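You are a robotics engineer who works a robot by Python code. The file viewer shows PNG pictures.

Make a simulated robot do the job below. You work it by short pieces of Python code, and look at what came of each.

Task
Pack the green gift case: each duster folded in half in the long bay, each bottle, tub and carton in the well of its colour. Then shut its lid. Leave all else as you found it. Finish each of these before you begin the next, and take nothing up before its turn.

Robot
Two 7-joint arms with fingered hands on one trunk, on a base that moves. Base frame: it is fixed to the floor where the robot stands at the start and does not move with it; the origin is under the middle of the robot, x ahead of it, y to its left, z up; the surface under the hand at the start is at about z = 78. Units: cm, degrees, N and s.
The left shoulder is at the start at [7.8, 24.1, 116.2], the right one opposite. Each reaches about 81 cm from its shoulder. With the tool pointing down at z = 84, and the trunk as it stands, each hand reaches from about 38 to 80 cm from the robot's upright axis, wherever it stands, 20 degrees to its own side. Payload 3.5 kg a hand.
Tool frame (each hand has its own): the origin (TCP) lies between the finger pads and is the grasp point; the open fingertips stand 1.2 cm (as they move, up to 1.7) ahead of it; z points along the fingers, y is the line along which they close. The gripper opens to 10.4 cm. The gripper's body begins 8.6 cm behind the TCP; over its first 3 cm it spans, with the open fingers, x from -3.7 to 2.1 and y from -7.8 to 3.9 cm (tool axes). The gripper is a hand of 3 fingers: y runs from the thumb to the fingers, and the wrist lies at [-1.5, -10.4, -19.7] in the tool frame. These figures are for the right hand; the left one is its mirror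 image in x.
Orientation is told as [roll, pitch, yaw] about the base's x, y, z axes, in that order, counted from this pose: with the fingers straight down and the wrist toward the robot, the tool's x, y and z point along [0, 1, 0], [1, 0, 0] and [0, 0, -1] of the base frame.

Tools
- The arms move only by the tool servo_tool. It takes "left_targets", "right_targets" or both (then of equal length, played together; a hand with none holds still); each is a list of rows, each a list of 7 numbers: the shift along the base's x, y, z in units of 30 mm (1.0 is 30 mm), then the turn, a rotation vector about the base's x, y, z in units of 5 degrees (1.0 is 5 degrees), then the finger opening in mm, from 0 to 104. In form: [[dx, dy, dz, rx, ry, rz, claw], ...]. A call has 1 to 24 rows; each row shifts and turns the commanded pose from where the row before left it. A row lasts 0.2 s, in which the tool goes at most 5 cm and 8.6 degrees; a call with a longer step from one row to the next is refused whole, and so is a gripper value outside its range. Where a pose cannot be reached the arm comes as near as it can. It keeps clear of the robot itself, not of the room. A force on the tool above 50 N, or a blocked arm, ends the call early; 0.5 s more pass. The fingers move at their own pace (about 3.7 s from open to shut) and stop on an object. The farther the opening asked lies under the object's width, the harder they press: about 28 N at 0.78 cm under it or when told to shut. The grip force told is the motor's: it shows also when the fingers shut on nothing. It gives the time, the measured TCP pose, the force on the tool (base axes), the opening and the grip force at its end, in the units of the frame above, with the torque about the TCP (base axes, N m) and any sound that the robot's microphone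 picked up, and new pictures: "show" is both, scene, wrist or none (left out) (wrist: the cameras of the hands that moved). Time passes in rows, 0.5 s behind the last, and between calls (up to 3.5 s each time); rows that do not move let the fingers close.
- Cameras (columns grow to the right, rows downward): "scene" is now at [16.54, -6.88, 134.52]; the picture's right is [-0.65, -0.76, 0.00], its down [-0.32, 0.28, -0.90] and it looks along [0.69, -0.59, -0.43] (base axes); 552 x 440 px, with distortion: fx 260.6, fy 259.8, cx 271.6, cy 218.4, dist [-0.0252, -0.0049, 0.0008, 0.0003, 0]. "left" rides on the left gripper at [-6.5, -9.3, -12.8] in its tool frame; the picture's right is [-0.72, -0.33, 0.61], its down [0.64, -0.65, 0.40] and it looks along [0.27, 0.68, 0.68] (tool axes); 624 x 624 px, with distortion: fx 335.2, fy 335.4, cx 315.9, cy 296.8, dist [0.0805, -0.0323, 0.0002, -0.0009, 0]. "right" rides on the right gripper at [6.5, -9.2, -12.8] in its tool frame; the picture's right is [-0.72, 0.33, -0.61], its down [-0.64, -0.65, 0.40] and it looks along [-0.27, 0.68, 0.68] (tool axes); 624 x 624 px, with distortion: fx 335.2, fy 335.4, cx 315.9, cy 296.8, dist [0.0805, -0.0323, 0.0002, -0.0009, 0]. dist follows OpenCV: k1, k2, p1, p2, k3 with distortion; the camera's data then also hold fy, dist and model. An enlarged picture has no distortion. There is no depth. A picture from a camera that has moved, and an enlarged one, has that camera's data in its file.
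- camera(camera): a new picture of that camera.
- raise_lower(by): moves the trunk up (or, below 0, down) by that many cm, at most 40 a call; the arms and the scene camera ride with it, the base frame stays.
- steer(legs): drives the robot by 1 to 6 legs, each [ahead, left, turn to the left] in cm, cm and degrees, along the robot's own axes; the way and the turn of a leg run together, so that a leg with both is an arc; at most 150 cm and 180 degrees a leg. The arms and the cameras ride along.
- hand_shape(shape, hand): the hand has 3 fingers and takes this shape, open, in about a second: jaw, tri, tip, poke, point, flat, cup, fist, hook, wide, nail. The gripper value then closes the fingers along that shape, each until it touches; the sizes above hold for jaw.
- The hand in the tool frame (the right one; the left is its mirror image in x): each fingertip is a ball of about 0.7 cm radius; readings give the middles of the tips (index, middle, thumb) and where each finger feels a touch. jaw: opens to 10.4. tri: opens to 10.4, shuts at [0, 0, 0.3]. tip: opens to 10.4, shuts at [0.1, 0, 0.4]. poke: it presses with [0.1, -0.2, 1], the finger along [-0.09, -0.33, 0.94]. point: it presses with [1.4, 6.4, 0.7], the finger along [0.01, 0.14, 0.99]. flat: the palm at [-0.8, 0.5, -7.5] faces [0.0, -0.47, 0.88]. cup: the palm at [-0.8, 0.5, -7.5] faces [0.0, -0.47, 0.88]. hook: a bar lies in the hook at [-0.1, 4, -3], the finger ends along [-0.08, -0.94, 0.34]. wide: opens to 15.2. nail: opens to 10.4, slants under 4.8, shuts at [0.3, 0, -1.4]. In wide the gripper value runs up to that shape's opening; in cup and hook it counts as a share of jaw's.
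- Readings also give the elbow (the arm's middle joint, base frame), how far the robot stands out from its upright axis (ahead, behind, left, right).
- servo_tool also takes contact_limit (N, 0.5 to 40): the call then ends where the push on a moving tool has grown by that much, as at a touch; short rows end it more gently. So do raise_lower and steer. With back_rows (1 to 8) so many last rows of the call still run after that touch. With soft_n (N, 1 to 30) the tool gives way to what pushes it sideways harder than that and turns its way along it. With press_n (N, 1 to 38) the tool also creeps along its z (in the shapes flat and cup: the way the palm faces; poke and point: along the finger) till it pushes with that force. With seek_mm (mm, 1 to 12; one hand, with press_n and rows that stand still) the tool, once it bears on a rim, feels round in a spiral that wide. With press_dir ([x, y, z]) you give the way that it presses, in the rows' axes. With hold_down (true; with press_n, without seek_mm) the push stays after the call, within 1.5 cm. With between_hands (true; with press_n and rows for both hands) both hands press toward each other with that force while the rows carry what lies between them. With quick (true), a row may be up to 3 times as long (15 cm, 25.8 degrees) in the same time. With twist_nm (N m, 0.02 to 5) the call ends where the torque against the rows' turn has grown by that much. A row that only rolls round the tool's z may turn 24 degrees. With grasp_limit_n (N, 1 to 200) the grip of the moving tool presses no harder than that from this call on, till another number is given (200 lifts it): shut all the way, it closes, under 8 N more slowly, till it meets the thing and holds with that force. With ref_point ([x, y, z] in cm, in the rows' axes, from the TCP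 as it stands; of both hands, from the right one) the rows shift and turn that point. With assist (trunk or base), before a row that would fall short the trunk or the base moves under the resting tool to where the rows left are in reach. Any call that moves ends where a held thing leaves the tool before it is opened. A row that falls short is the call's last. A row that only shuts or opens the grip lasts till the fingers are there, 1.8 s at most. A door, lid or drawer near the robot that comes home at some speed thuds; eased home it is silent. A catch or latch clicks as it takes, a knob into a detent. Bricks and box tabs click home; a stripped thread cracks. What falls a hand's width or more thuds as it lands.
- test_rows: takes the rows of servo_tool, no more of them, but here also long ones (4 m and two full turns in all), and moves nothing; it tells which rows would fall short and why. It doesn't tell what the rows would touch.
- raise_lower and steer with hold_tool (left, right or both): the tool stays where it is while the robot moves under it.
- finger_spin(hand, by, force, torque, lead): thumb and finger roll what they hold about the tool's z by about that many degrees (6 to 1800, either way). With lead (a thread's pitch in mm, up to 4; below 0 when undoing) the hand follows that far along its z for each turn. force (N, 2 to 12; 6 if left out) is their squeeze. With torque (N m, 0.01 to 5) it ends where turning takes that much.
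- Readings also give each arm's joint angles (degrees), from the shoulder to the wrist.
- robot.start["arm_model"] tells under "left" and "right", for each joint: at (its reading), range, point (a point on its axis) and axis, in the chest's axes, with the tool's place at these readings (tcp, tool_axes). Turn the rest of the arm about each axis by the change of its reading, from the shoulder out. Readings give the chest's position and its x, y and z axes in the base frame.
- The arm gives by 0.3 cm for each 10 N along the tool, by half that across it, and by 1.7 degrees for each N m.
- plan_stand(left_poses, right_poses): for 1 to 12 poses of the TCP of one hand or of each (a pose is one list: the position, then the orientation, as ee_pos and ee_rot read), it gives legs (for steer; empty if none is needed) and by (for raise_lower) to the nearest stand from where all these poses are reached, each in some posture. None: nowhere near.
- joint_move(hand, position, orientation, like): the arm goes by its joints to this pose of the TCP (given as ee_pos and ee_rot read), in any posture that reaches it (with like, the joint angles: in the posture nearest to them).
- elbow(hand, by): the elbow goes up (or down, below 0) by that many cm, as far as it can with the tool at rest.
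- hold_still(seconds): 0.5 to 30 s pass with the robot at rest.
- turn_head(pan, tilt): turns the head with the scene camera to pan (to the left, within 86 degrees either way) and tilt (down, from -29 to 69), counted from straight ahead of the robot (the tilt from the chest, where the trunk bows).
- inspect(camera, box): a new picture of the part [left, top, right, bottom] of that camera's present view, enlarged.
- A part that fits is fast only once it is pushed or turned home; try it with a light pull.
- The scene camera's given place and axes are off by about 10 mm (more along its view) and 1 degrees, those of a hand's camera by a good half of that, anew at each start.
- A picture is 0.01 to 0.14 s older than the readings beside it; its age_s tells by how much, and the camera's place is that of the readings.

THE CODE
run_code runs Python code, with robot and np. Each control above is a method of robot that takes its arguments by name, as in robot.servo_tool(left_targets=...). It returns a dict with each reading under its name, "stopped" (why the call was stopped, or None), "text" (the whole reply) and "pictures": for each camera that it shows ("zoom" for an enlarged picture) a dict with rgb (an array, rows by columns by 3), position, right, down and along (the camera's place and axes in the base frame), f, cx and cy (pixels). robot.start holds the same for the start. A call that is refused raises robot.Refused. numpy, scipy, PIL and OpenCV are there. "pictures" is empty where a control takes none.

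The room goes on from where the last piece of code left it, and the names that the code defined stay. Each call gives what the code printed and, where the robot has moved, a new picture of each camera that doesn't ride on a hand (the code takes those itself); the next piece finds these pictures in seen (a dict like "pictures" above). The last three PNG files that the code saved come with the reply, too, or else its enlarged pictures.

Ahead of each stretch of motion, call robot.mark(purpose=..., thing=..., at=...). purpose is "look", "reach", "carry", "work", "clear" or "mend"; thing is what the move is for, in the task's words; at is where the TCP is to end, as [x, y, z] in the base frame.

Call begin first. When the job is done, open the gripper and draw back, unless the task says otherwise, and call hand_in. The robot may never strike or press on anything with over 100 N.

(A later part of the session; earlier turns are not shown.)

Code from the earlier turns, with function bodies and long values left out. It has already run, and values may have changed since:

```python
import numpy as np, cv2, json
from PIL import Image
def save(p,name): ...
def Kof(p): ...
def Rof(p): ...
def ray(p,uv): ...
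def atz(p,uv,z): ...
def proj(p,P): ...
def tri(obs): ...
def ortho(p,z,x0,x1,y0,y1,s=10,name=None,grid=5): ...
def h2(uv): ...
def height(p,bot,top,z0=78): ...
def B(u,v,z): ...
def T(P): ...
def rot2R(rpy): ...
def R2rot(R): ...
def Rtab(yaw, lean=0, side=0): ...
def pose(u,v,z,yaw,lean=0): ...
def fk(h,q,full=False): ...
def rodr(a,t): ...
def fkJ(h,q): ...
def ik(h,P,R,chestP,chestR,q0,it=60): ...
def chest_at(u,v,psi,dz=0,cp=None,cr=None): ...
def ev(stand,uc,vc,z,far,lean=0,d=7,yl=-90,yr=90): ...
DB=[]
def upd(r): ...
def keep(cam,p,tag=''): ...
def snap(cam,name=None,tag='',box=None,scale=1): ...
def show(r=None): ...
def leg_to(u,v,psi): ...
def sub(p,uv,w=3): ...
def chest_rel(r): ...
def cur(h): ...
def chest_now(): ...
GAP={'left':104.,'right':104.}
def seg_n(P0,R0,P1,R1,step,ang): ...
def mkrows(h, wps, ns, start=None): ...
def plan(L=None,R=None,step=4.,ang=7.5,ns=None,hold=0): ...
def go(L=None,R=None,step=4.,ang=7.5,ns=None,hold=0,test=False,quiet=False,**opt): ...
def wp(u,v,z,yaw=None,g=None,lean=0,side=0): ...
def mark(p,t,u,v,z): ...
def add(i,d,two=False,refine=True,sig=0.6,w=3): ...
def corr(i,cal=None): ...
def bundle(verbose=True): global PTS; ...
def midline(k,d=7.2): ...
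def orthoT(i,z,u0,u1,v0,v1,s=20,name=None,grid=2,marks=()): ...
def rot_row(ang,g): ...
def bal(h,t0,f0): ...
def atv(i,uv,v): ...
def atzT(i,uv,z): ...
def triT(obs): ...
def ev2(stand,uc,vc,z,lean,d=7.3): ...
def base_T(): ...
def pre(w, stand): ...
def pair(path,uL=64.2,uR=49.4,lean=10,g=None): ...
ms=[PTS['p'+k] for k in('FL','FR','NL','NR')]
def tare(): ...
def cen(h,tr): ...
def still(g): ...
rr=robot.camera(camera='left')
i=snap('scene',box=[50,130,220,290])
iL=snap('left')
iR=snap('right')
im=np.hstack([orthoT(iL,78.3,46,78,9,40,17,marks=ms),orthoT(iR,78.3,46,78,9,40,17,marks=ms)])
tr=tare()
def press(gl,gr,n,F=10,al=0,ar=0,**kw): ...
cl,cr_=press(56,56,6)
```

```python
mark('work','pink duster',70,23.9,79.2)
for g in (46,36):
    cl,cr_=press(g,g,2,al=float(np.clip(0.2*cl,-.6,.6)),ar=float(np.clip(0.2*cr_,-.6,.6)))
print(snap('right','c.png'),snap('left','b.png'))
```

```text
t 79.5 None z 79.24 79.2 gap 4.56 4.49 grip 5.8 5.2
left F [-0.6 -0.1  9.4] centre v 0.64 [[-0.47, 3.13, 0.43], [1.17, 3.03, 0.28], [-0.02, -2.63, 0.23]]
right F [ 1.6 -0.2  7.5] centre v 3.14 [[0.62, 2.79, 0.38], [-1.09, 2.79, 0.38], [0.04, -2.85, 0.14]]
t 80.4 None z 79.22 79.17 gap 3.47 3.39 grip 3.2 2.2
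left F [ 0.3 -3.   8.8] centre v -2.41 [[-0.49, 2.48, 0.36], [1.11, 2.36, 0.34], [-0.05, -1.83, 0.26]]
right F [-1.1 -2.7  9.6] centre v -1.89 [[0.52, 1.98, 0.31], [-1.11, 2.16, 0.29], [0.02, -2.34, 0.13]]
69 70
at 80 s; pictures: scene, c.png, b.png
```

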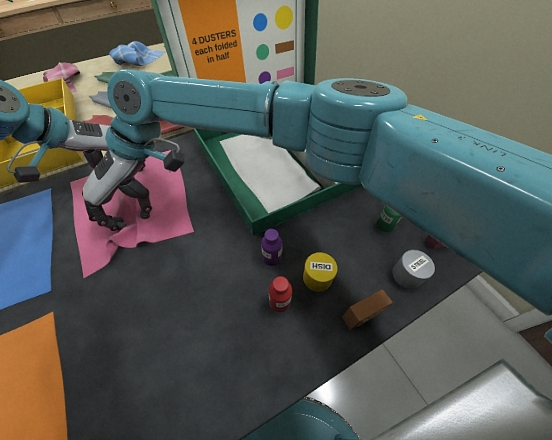

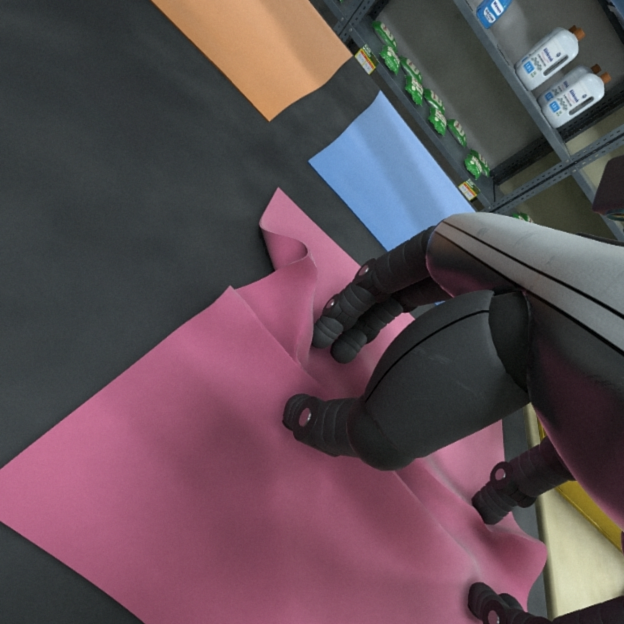

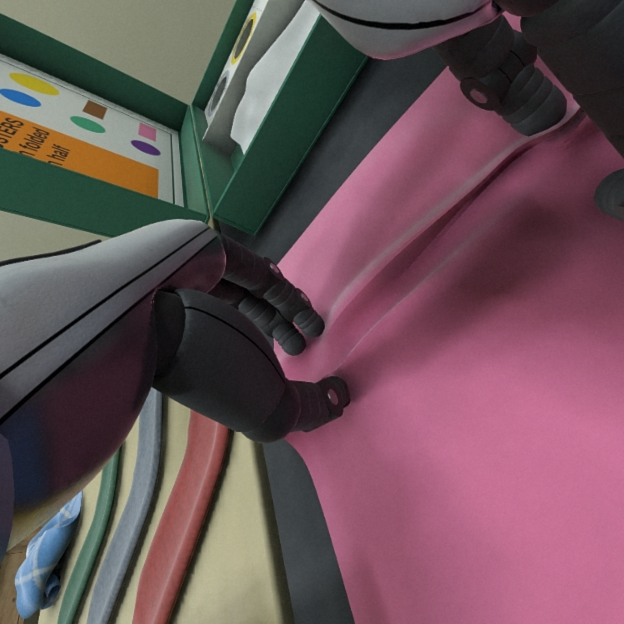

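```python
for g in (26,16):
    cl,cr_=press(g,g,2,al=float(np.clip(0.12*cl,-.3,.3)),ar=float(np.clip(0.12*cr_,-.3,.3)))
print(snap('right','c.png',box=[200,220,460,480],scale=1.2),snap('left','b.png',box=[220,220,480,480],scale=1.2),snap('right','a.png'))
```

```text
t 81.3 None z 79.25 79.18 gap 3.0 2.61 grip 7.7 4.2
left F [-0.2 -5.   9.2] centre v -3.05 [[-0.52, 2.33, 0.4], [1.1, 2.12, 0.26], [-0.13, -1.55, 0.11]]
right F [-0.2 -5.5  8.6] centre v -1.77 [[0.68, 1.46, 0.11], [-1.17, 1.66, 0.26], [0.03, -2.15, 0.22]]
t 82.2 None z 79.28 79.18 gap 2.38 2.22 grip 7.1 6.7
left F [ 0.9 -6.   9.3] centre v -3.04 [[-0.58, 2.25, 0.46], [1.1, 1.74, 0.36], [-0.08, -1.17, 0.13]]
right F [-0.2 -5.7  8.7] centre v -1.87 [[0.58, 1.22, 0.2], [-1.18, 1.55, 0.31], [-0.1, -2.01, 0.17]]
71 72 73
at 82 s; pictures: scene, c.png, b.png, a.png
```

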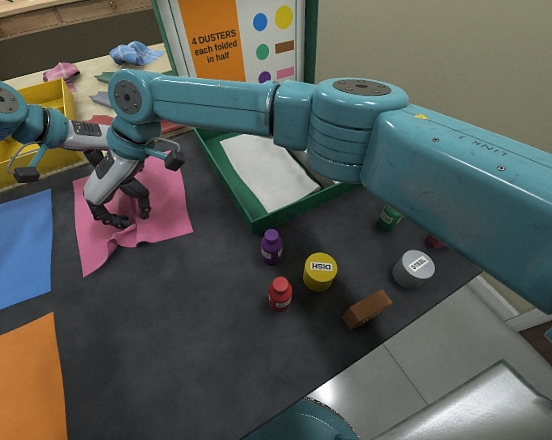

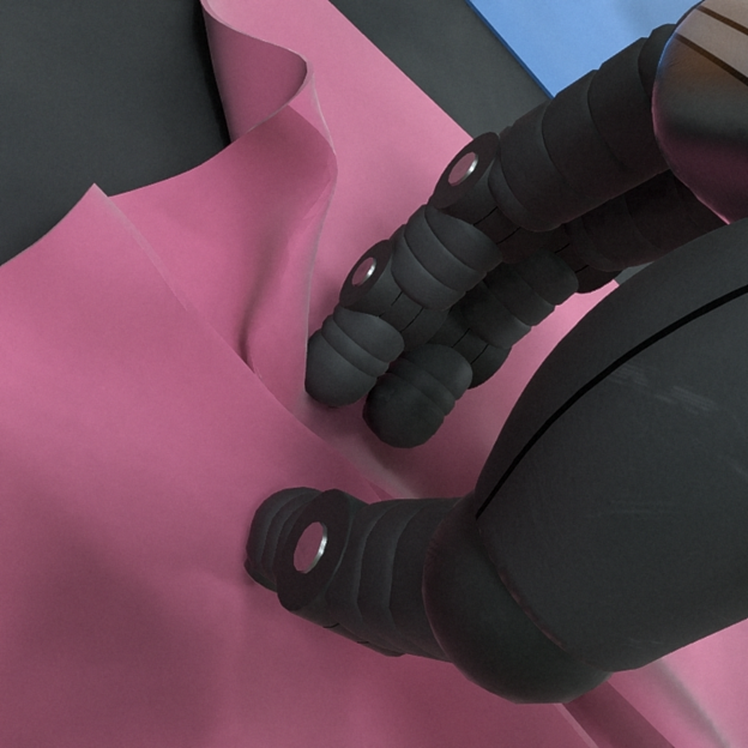

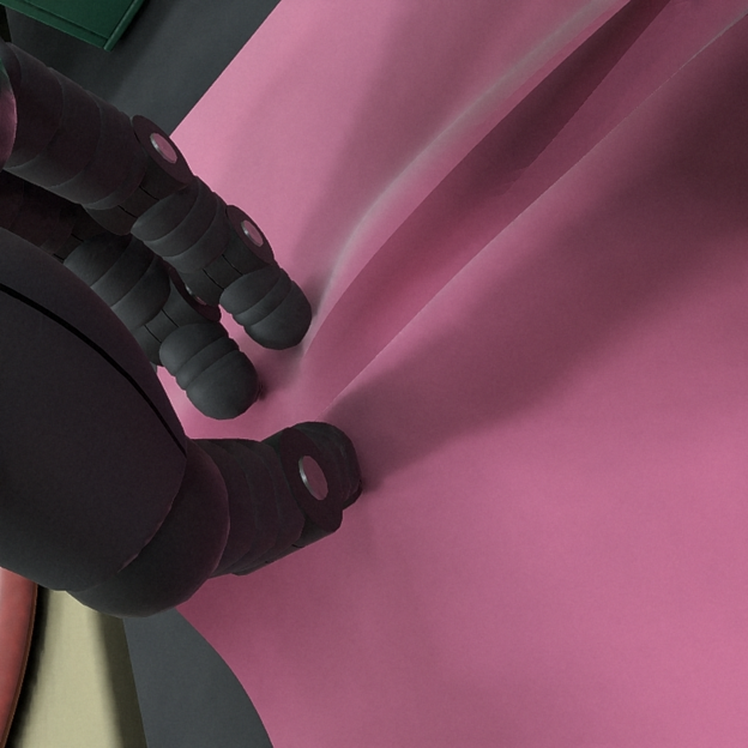

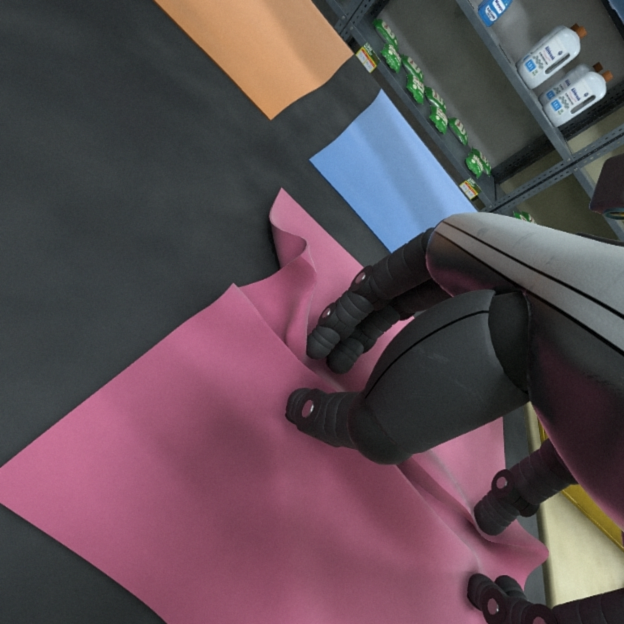

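```python
cl,cr_=press(14,14,3,F=5,al=-0.8,ar=-0.5)
cl,cr_=press(4,4,2,F=5,al=0,ar=0)
print(snap('right','c.png',box=[200,220,460,480],scale=1.2),snap('left','b.png',box=[220,220,480,480],scale=1.2))
```

```text
t 83.3 None z 79.24 79.16 gap 1.64 1.29 grip 6.9 3.3
left F [ 0.2 -3.3  5.3] centre v -3.25 [[-0.63, 1.4, 0.36], [1.08, 1.26, 0.3], [-0.14, -0.75, -0.05]]
right F [ 0.4 -1.   2.7] centre v 3.83 [[0.54, 0.92, 0.33], [-1.1, 1.08, 0.29], [0.02, -1.11, 0.19]]
t 84.5 None z 79.3 79.18 gap 1.09 0.86 grip 7.1 7.6
left F [ 0.5 -3.4  5.2] centre v -3.24 [[-0.56, 1.14, 0.4], [1.12, 1.0, 0.34], [-0.13, -0.67, -0.05]]
right F [ 0.4 -0.2  4.9] centre v 1.66 [[0.66, 0.85, 0.29], [-1.12, 0.8, 0.32], [0.07, -0.95, 0.21]]
74 75
at 85 s; pictures: scene, c.png, b.png
```

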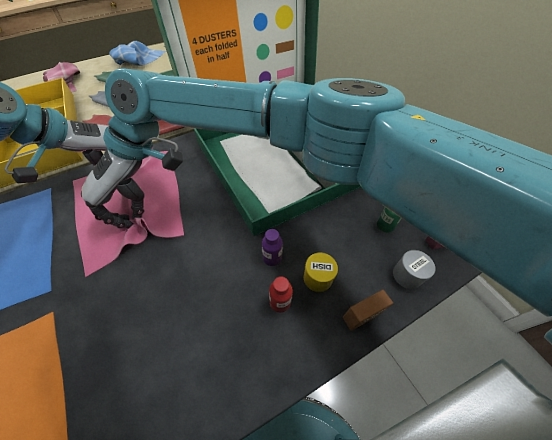

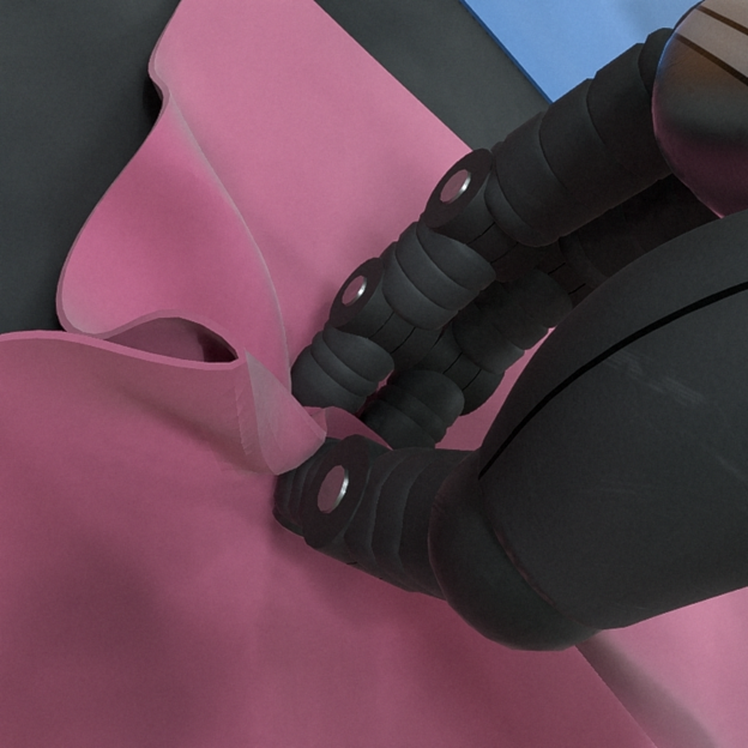

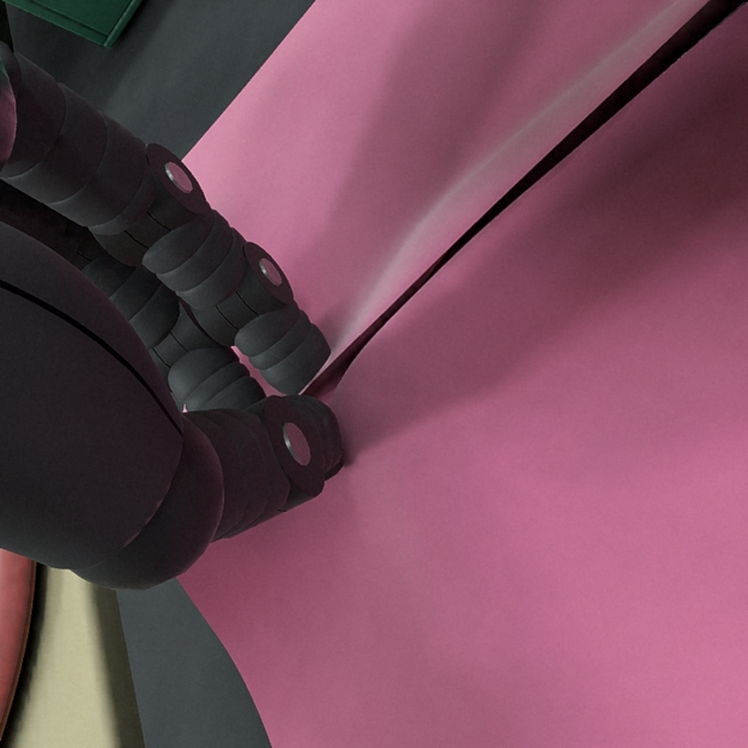

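```python
cl,cr_=press(0,0,2,F=3,grasp_limit_n=12)
i=snap('scene',box=[50,130,220,290]); orthoT(i,78.3,46,78,9,40,25,'a.png',marks=ms)
mark('carry','pink duster',65,-5.5,81)
r=go([wp(70,23.9,81.5,-89.2,None,12,0),wp(69.8,23.9,85,-89.5,None,12)],[wp(55.9,25.0,81.5,90.7,None,0),wp(55.6,24.4,85,90,None,2)],ns=[3,3]); print(r['left_fingertips'],r['right_fingertips'])
print(snap('right','c.png'),snap('left','b.png'))
```

```text
t 85.7 None z 79.31 79.17 gap 0.66 0.59 grip 12.5 11.6
left F [ 1.1 -2.4  4.2] centre v -2.26 [[-0.56, 1.01, 0.36], [1.1, 0.71, 0.24], [-0.01, -0.39, 0.03]]
right F [0.4 0.3 2.6] centre v 2.56 [[0.68, 0.62, 0.23], [-1.01, 0.65, 0.29], [-0.12, -0.82, 0.19]]
t 87.7 stopped: stopped in row 6 (left hand): the held thing left the tool; the commanded pose is now the measured one | base [-2.1 21.7] -7.2 chest [  7.4  20.7 106.5]
  left [69.83 24.03 84.72] rpy [ 11.9   0.2 -89.6] F [-0.8 -1.  -0.7] gap 0.0 grip 4.7 q [96, 17, -68, 45, 97, -68, -65]
  right [55.6  24.34 84.91] rpy [-1.6  0.  89.8] F [-0.3  0.3  0.1] gap 0.59 grip 12.0 q [99, 2, -81, 60, 104, -66, -45]
  > left joints allow a turn about the tool's z of: [10.0, -90.0]
  > right joints allow a turn about the tool's z of: [140.0, -20.0]
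  > stopped in row 6 (left hand): the held thing left the tool; the commanded pose is now the measured one
[[-0.56, 0.74, 0.35], [1.12, 0.62, 0.4], [0.01, -0.67, 0.24]] [[0.48, 0.57, 0.32], [-1.01, 0.65, 0.29], [-0.12, -0.82, 0.19]]
77 78
at 88 s; pictures: scene, a.png, c.png, b.png
```

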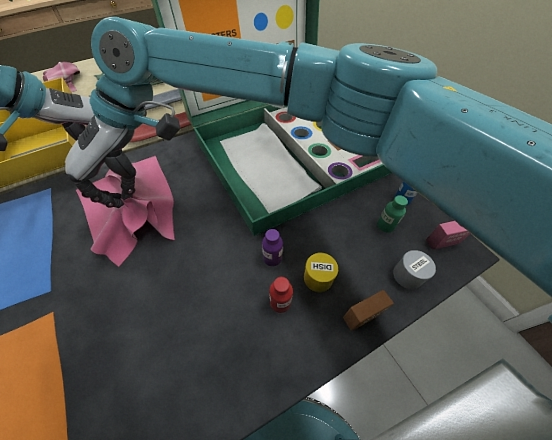

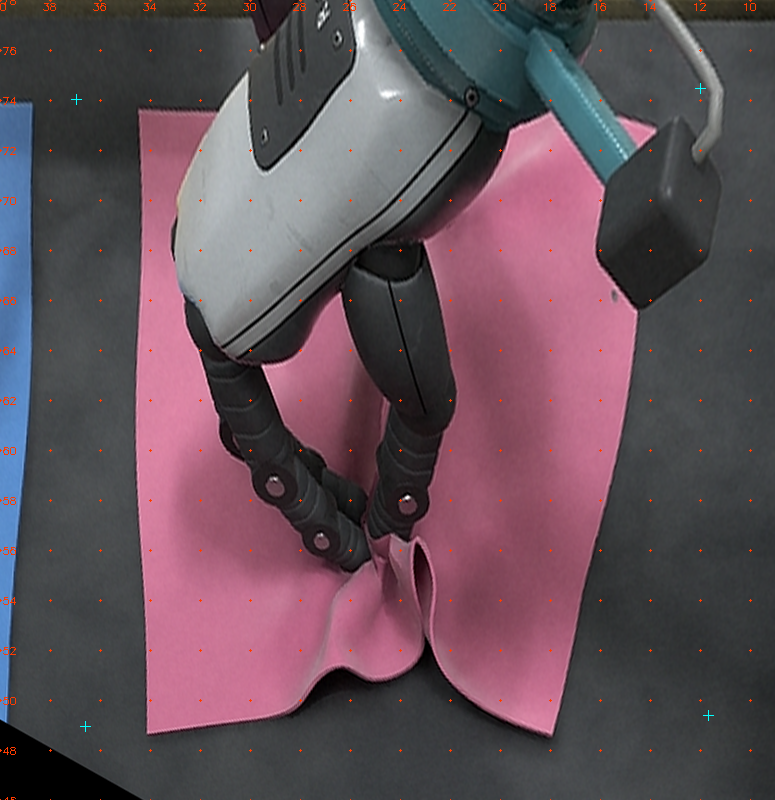

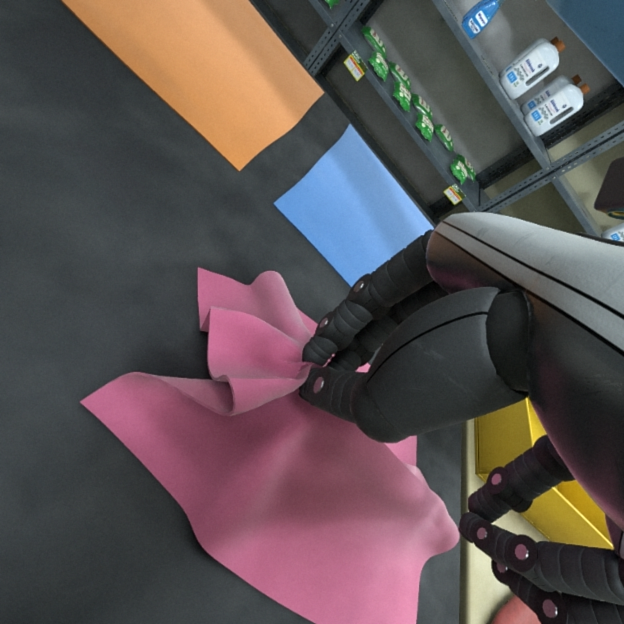

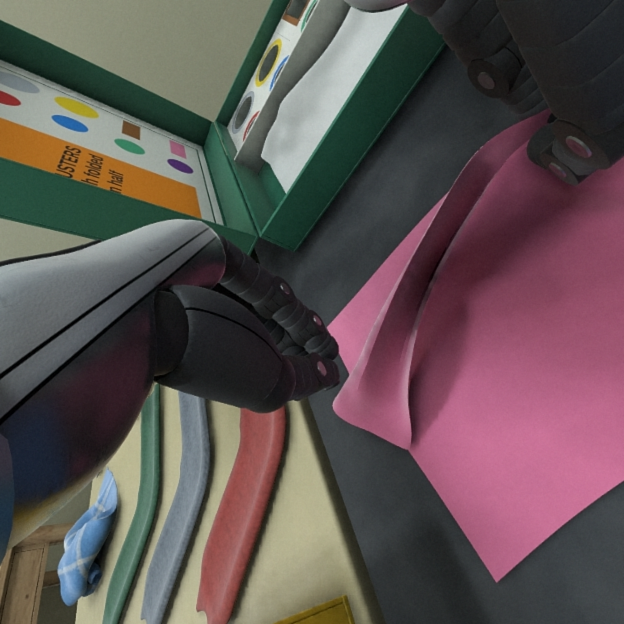

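```python
iL=snap('left','b.png',box=[290,100,624,600],scale=1.6); iR=snap('right','c.png',box=[300,380,544,624],scale=1.5); iS=snap('scene','a.png',box=[60,130,200,280],scale=2)
print(iL,iR,iS, DB[iL]['p']['rgb'].shape,DB[iR]['p']['rgb'].shape,DB[iS]['p']['rgb'].shape)
print('crest far',triT([(78,(333,403)),(77,(459,536))]))
for n,uv in dict(FL=(498,582),foot=(412,449),rightedge=(329,328),Ledge=(622,481)).items(): print(n,np.round(atzT(78,uv,78.3),1))
for n,uv in dict(NR=(80,402),Redge=(200,546),Redge2=(310,622),faredge=(417,622),faredge2=(424,562)).items(): print(n,np.round(atzT(77,uv,78.3),1))
```

```text
79 80 81 (624, 624, 3) (624, 624, 3) (443, 552, 3)
crest far (array([72.89, 24.06, 81.14]), array([0.03, 0.03]))
FL [70.4 34.2 78.3]
foot [71.  28.  78.3]
rightedge [72.5 17.  78.3]
Ledge [63.7 33.2 78.3]
NR [48.5 19.5 78.3]
Redge [56.9 17.1 78.3]
Redge2 [64.4 16.6 78.3]
faredge [72.9 19.1 78.3]
faredge2 [73.2 22.4 78.3]
at 88 s; pictures: b.png, c.png, a.png
```

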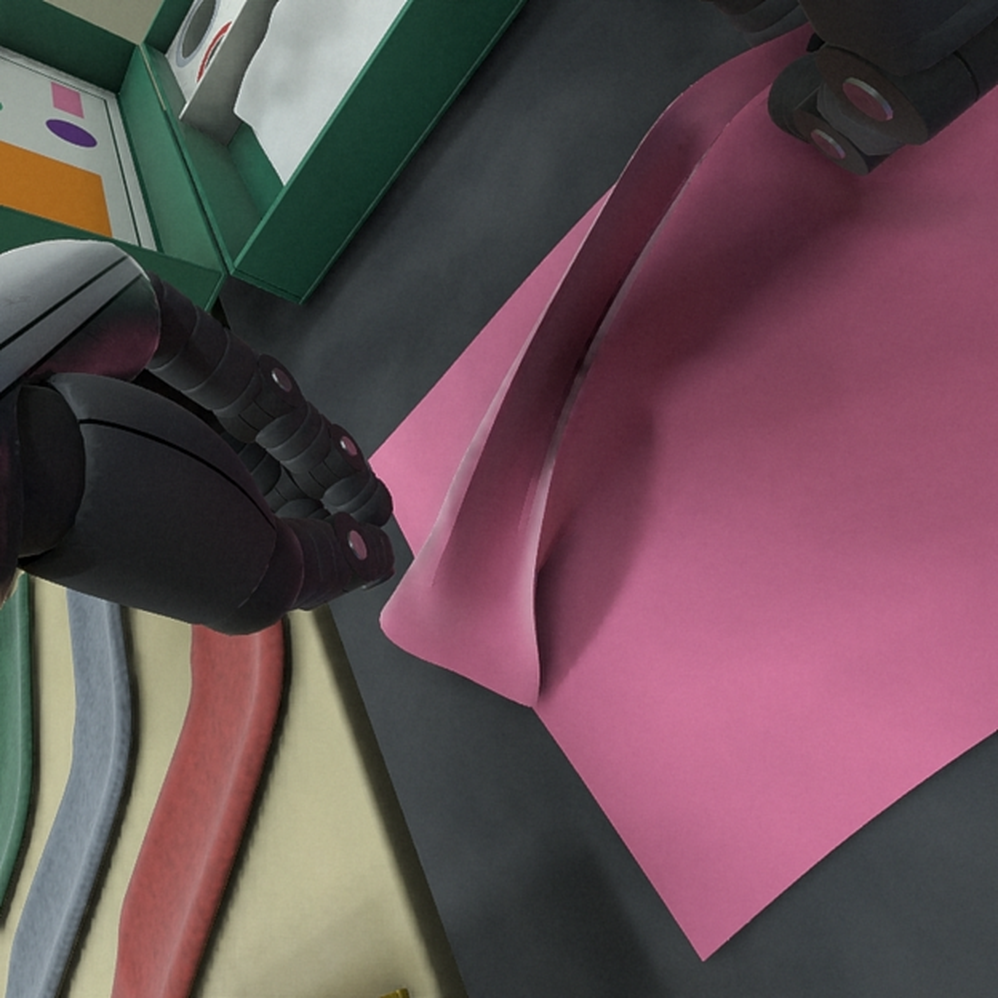

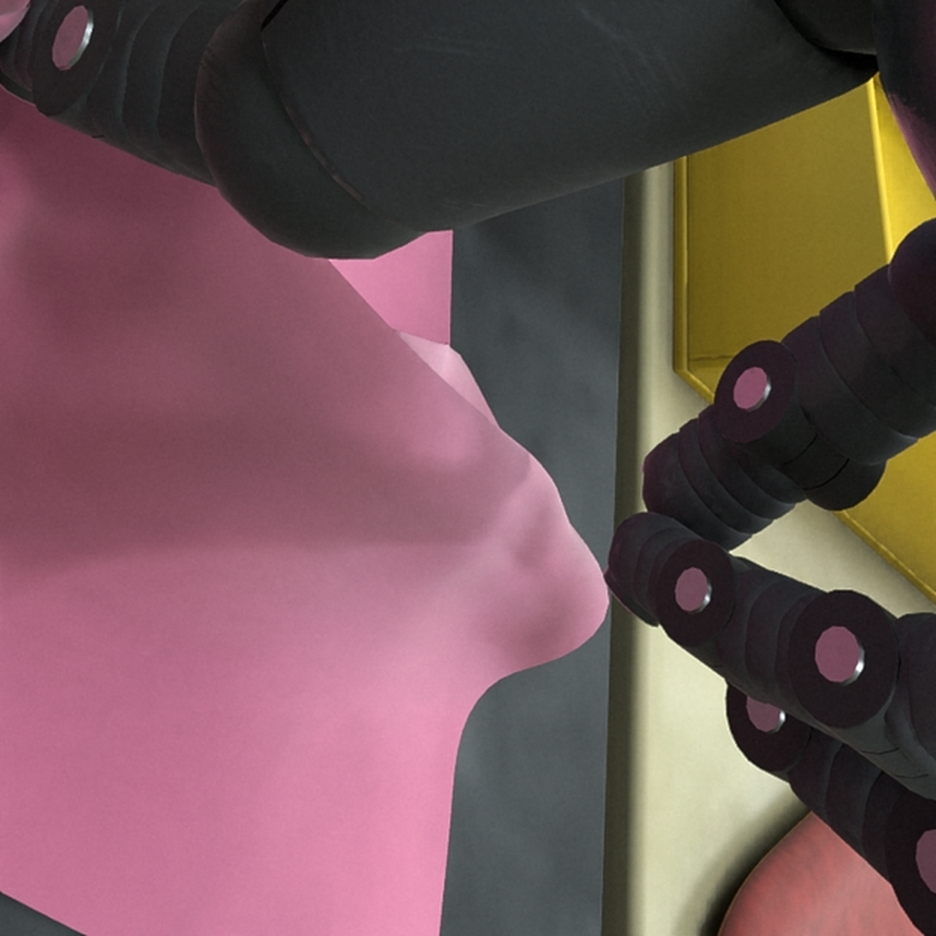

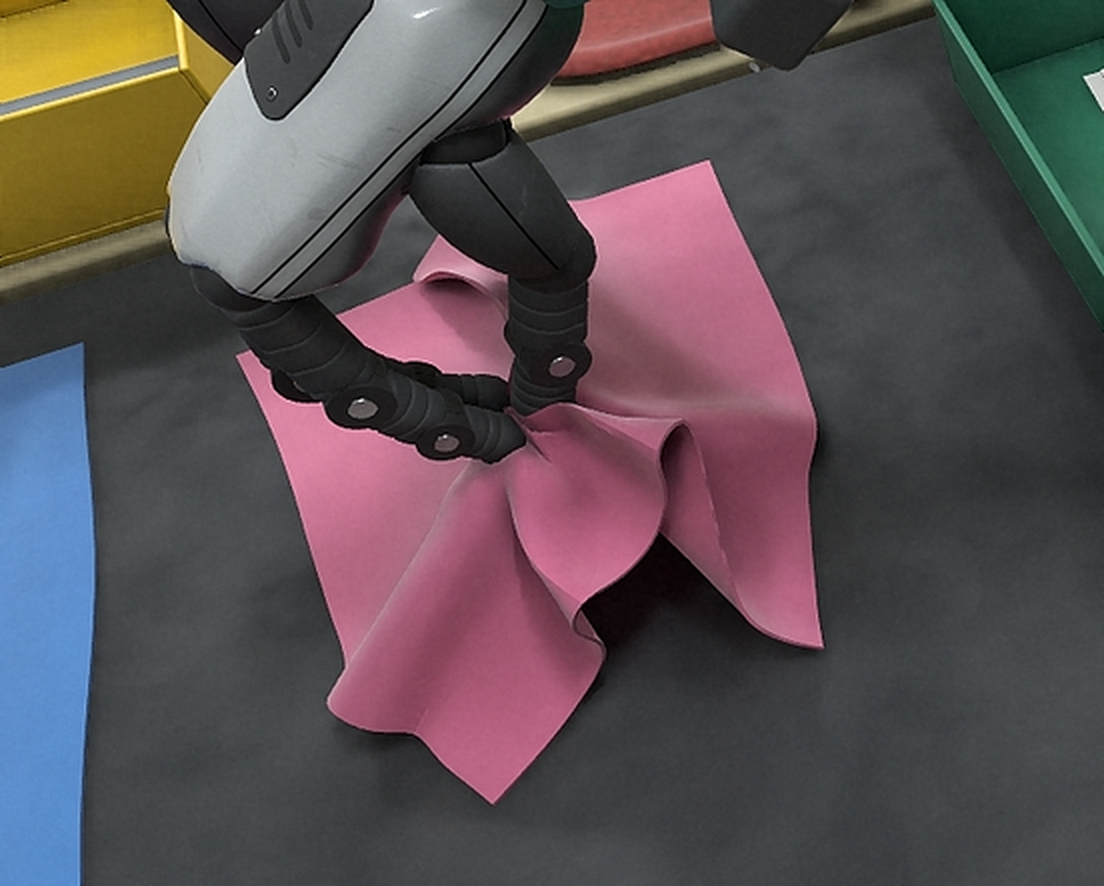

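```python
mark('mend','pink duster',55.5,24.6,81)
r=go(R=[wp(55.3,24.6,80.8,90,0,2),wp(55.3,24.6,80.8,90,22,2),wp(56,22,86,90,22,3)],ns=[3,2,3])
iS=snap('scene','b.png',box=[60,130,200,280],scale=2); iL=snap('left'); iR=snap('right','c.png')
im=np.hstack([orthoT(iL,78.3,44,76,10,38,19),orthoT(iS,78.3,44,76,10,38,19)]); Image.fromarray(im).save('a.png'); print(iS,iL,iR)
```

```text
t 90.4 stopped: None | base [-2.1 21.7] -7.2 chest [  7.5  20.7 106.5]
  left [69.84 24.05 84.7 ] rpy [ 11.9   0.1 -89.5] F [-0.6 -0.4 -0.8] gap 0.0 grip 2.8 q [96, 17, -68, 45, 97, -68, -65]
  right [55.99 22.05 85.97] rpy [-2.8  0.  89.9] F [-0.2  0.3  0.1] gap 2.34 grip 0.1 q [100, 6, -80, 64, 104, -66, -45]
  > right joints allow a turn about the tool's z of: [160.0, -30.0]
82 83 84
at 90 s; pictures: scene, b.png, c.png, a.png
```

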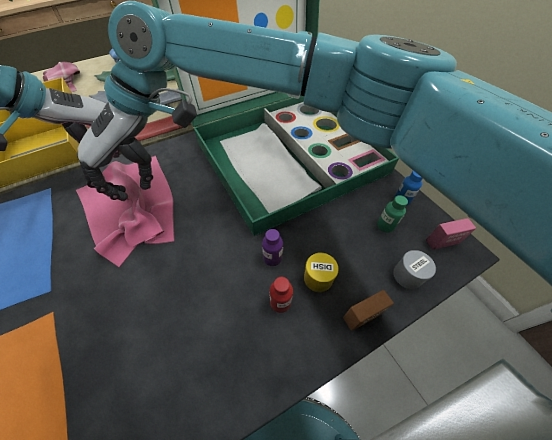

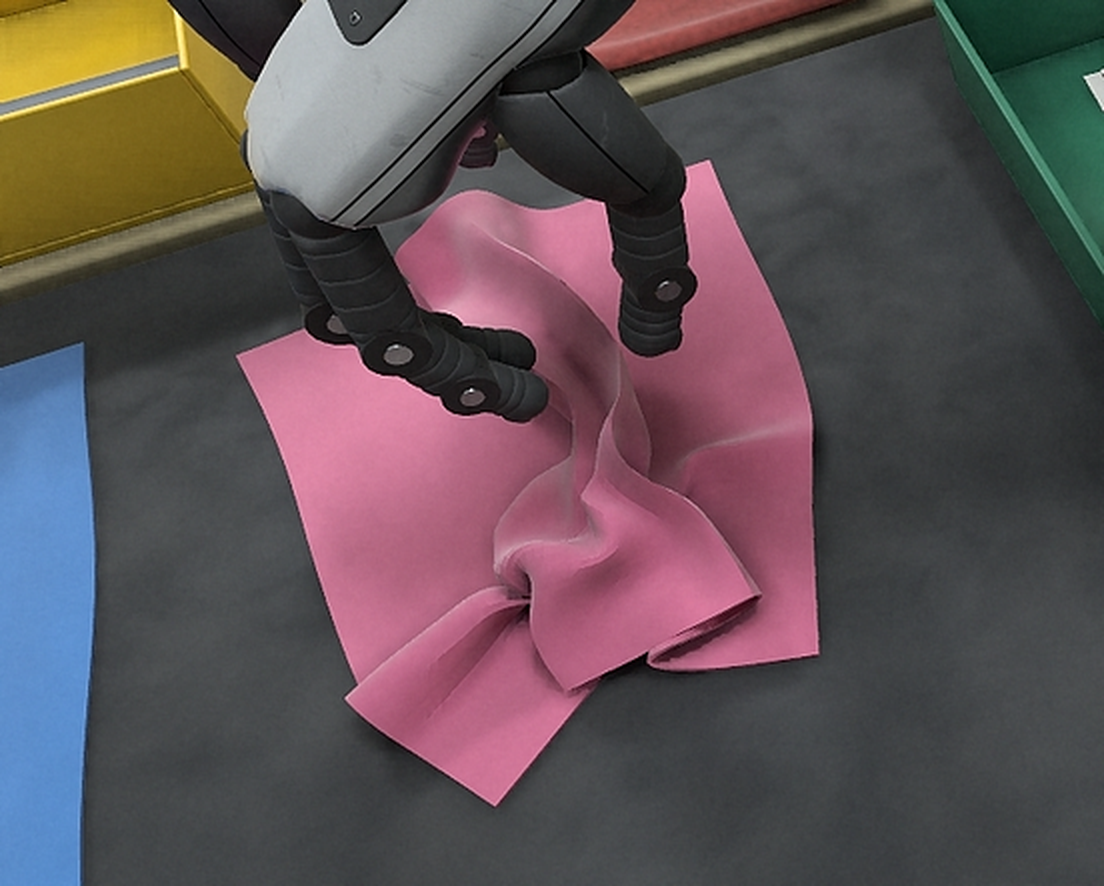

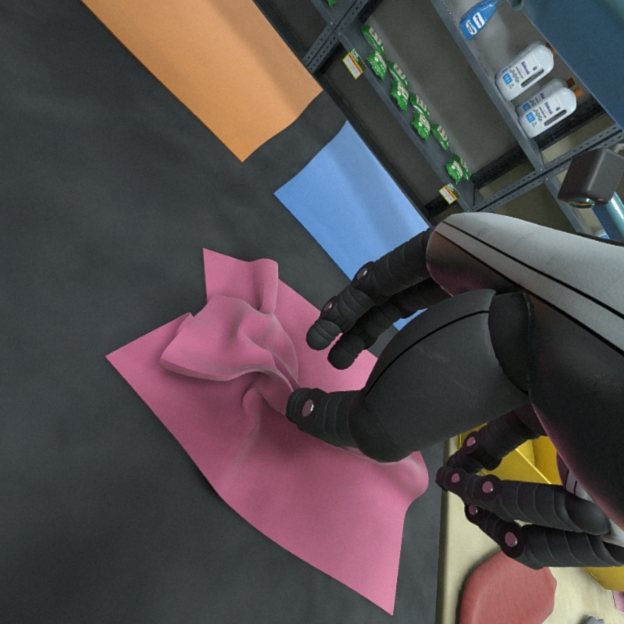

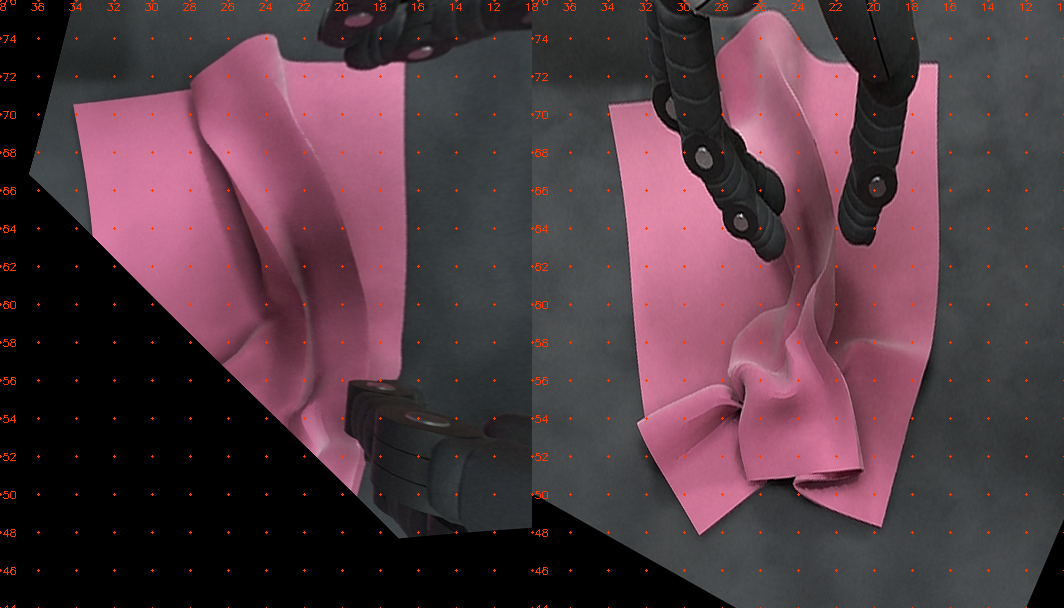

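```python
mark('mend','pink duster',62.5,35.6,79.3)
Lw=[wp(64,30.5,84.5,-85,3,8,-4),wp(62.5,31.0,79.6,-85,3,6,-4)]; Rw=[wp(61,18.6,84.5,70,3,8,4),wp(62.5,18.5,79.6,65,3,8,4)]
rr=go(Lw,Rw,step=[2.5,1.8],test=True)
if 'every row' in rr['text']:
    r=go(Lw,Rw,step=[2.5,1.8]); tr=tare()
    cl,cr_=press(3,3,4,F=4)
    print(snap('scene','b.png',box=[50,120,210,280],scale=1.6))
```

```text
7 rows; every row is in reach
left fingertips at the last pose, as now bent (base frame): [[68.5, 8.8, 79.2], [70.2, 8.4, 79.3], [69.5, 9.5, 79.3]]
right fingertips at the last pose, as now bent (base frame): [[66.0, -1.2, 79.4], [67.2, -2.4, 79.6], [63.9, -4.2, 79.1]]
t 92.4 stopped: None | base [-2.1 21.7] -7.2 chest [  7.4  20.7 106.5]
  left [62.49 30.97 79.63] rpy [  5.6  -4.5 -85. ] F [-0.4 -1.   0. ] gap 0.47 grip 0.0 q [82, 39, -65, 76, 98, -63, -53]
  right [62.47 18.49 79.62] rpy [-5.9 -7.3 65.2] F [-0.3 -0.2  0.5] gap 0.27 grip 0.1 q [93, 13, -84, 65, 91, -44, -27]
  > left joints allow a turn about the tool's z of: [60.0, -220.0]
  > right joints allow a turn about the tool's z of: [130.0, -30.0]
t 93.7 None z 79.34 79.4 gap 0.2 0.27 grip 0.0 0.0
left F [0.1 1.1 6.4] centre v 1.78 [[-0.57, 0.81, 0.45], [1.0, 0.82, 0.35], [-0.02, -0.84, 0.28]]
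right F [-0.4 -0.8  4. ] centre v -0.74 [[0.67, 0.77, 0.42], [-1.13, 0.85, 0.4], [-0.05, -0.87, 0.26]]
85
at 94 s; pictures: scene, b.png
```

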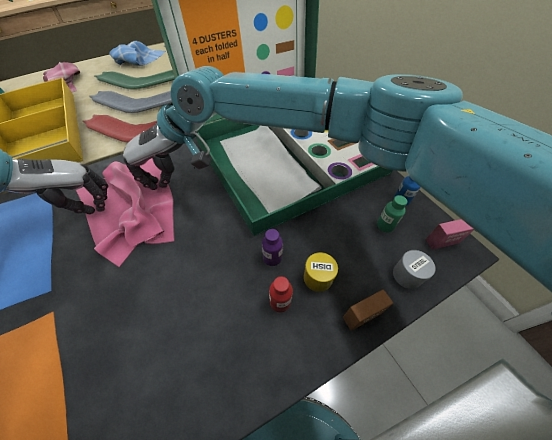

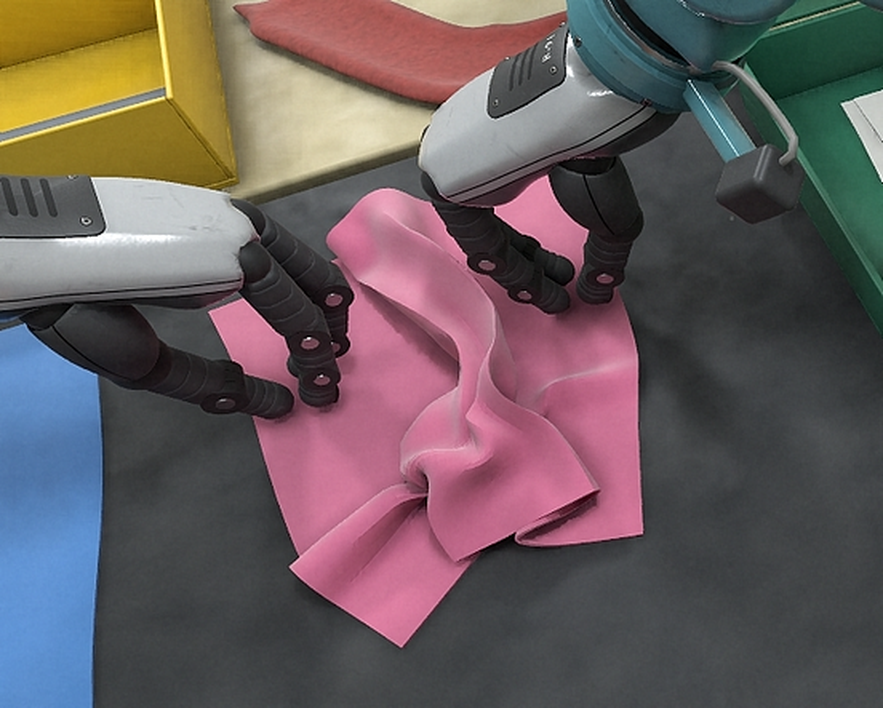

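```python
def slide(dl,dr,n,F=3.5,**kw):
    k={}
    if dl is not None: k['left_targets']=[list(map(float,B(*dl,0)/n/3))+[0,0,0,GAP['left']]]*n
    if dr is not None: k['right_targets']=[list(map(float,B(*dr,0)/n/3))+[0,0,0,GAP['right']]]*n
    r=upd(robot.servo_tool(**k,press_n=F,press_dir=[0,0,-1],**kw)); show(); return r
r=slide((0,4.0),(0,-4.8),7)
iS=snap('scene','b.png',box=[40,120,230,290],scale=1.6); orthoT(iS,78.3,44,78,8,40,22,'a.png');
```

```text
t 95.6 stopped: None | base [-2.1 21.7] -7.2 chest [  7.4  20.7 106.5]
  left [62.49 34.82 79.31] rpy [  5.7  -4.7 -85.1] F [-0.2 -3.7  4.8] gap 0.27 grip 0.2 q [80, 43, -62, 75, 101, -65, -58]
  right [62.48 13.84 79.43] rpy [-5.9 -7.5 65.3] F [-0.3  3.1  4. ] gap 0.23 grip 0.1 q [91, 19, -82, 68, 93, -46, -32]
  > left_touch: [-, -, [-0.25, -1.17, 1.18]]
  > left joints allow a turn about the tool's z of: [60.0, -230.0]
  > right joints allow a turn about the tool's z of: [150.0, -40.0]
at 96 s; pictures: scene, b.png, a.png
```

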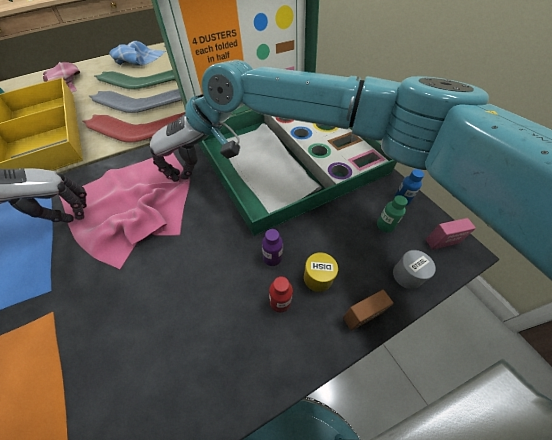

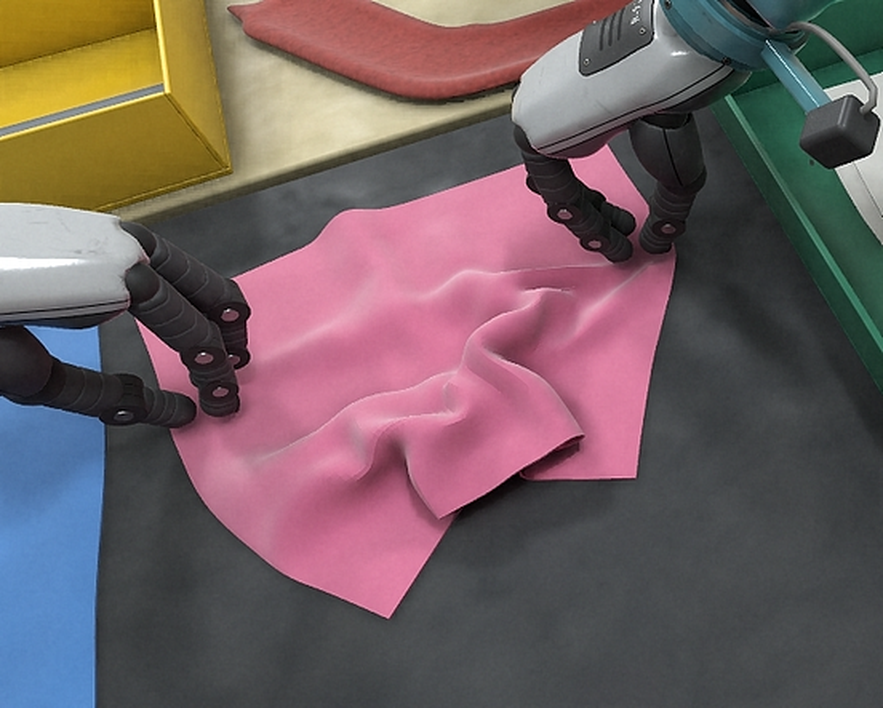

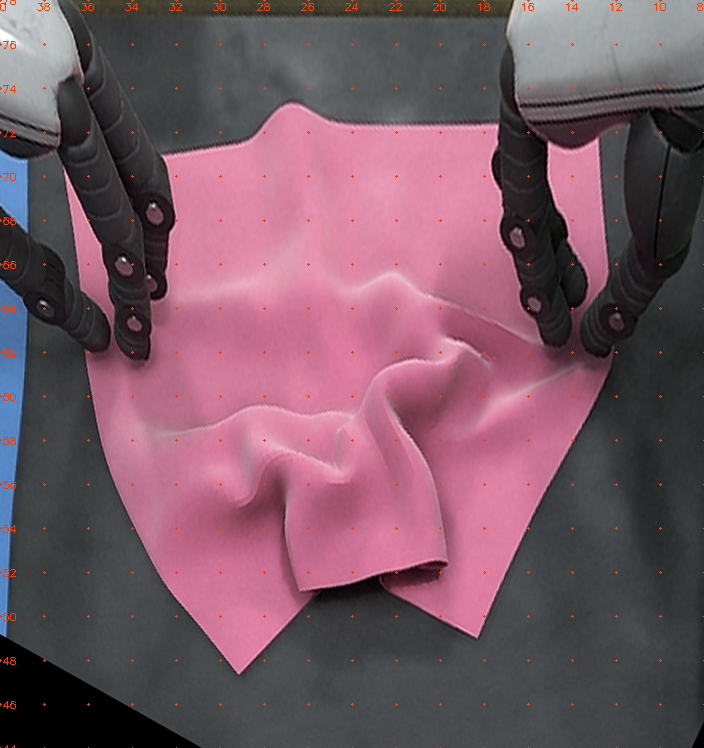

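```python
mark('mend','pink duster',47.4,33.9,79.3)
Lw=[wp(61.5,34.5,82.5,-85,3,5,-4),wp(51,29.8,83,-85,3,0,-6),wp(49.9,29.3,79.6,-85,3,0,-6)]; Rw=[wp(61.5,14.2,82.5,63,3,6,4),wp(54,18,83,55,3,2,6),wp(53.4,18.2,79.65,55,3,2,6)]
rr=go(Lw,Rw,step=[2,3.5,1.5],test=True)
if 'every row' in rr['text']:
    r=go(Lw,Rw,step=[2,3.5,1.5],quiet=True); tr=tare()
    cl,cr_=press(3,3,4,F=4)
    print(snap('scene','c.png',box=[50,120,210,280],scale=1.6))
    r=slide((-2.5,4.7),(-1.4,-5.8),8)
    iS=snap('scene','b.png',box=[40,120,230,290],scale=1.6); orthoT(iS,78.3,44,78,8,40,22,'a.png');
```

```text
9 rows; every row is in reach
left fingertips at the last pose, as now bent (base frame): [[56.1, 11.0, 79.0], [57.7, 10.6, 79.0], [57.1, 12.5, 79.0]]
right fingertips at the last pose, as now bent (base frame): [[56.7, 0.6, 79.1], [57.8, -0.7, 79.0], [55.7, -0.8, 79.0]]
t 99.1 None z 79.3 79.39 gap 0.47 0.31 grip 0.1 0.1
left F [-0.3  0.9  0.3] centre v -29.32 [[-0.57, 0.81, 0.45], [1.0, 0.82, 0.35], [-0.04, -0.92, 0.2]]
right F [-0.1 -1.4  3.2] centre v 0.28 [[0.67, 0.77, 0.42], [-1.13, 0.85, 0.4], [-0.03, -0.91, 0.3]]
87
t 101.2 stopped: None | base [-2.1 21.7] -7.2 chest [  7.4  20.7 106.5]
  left [47.51 34.14 79.32] rpy [ -0.4  -5.9 -85.2] F [ 0.5 -4.1  3.7] gap 0.47 grip 0.0 q [71, 62, -63, 113, 99, -56, -38]
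  right [52.07 12.33 79.39] rpy [ 2.1 -5.7 54.8] F [0.6 3.6 4.1] gap 0.35 grip 0.2 q [92, 35, -87, 101, 77, -44, 5]
  > left_touch: [-, -, [-0.35, -1.29, 1.22]]
  > left joints allow a turn about the tool's z of: [160.0, -170.0]
  > right joints allow a turn about the tool's z of: [170.0, -150.0]
at 101 s; pictures: scene, c.png, b.png, a.png
```

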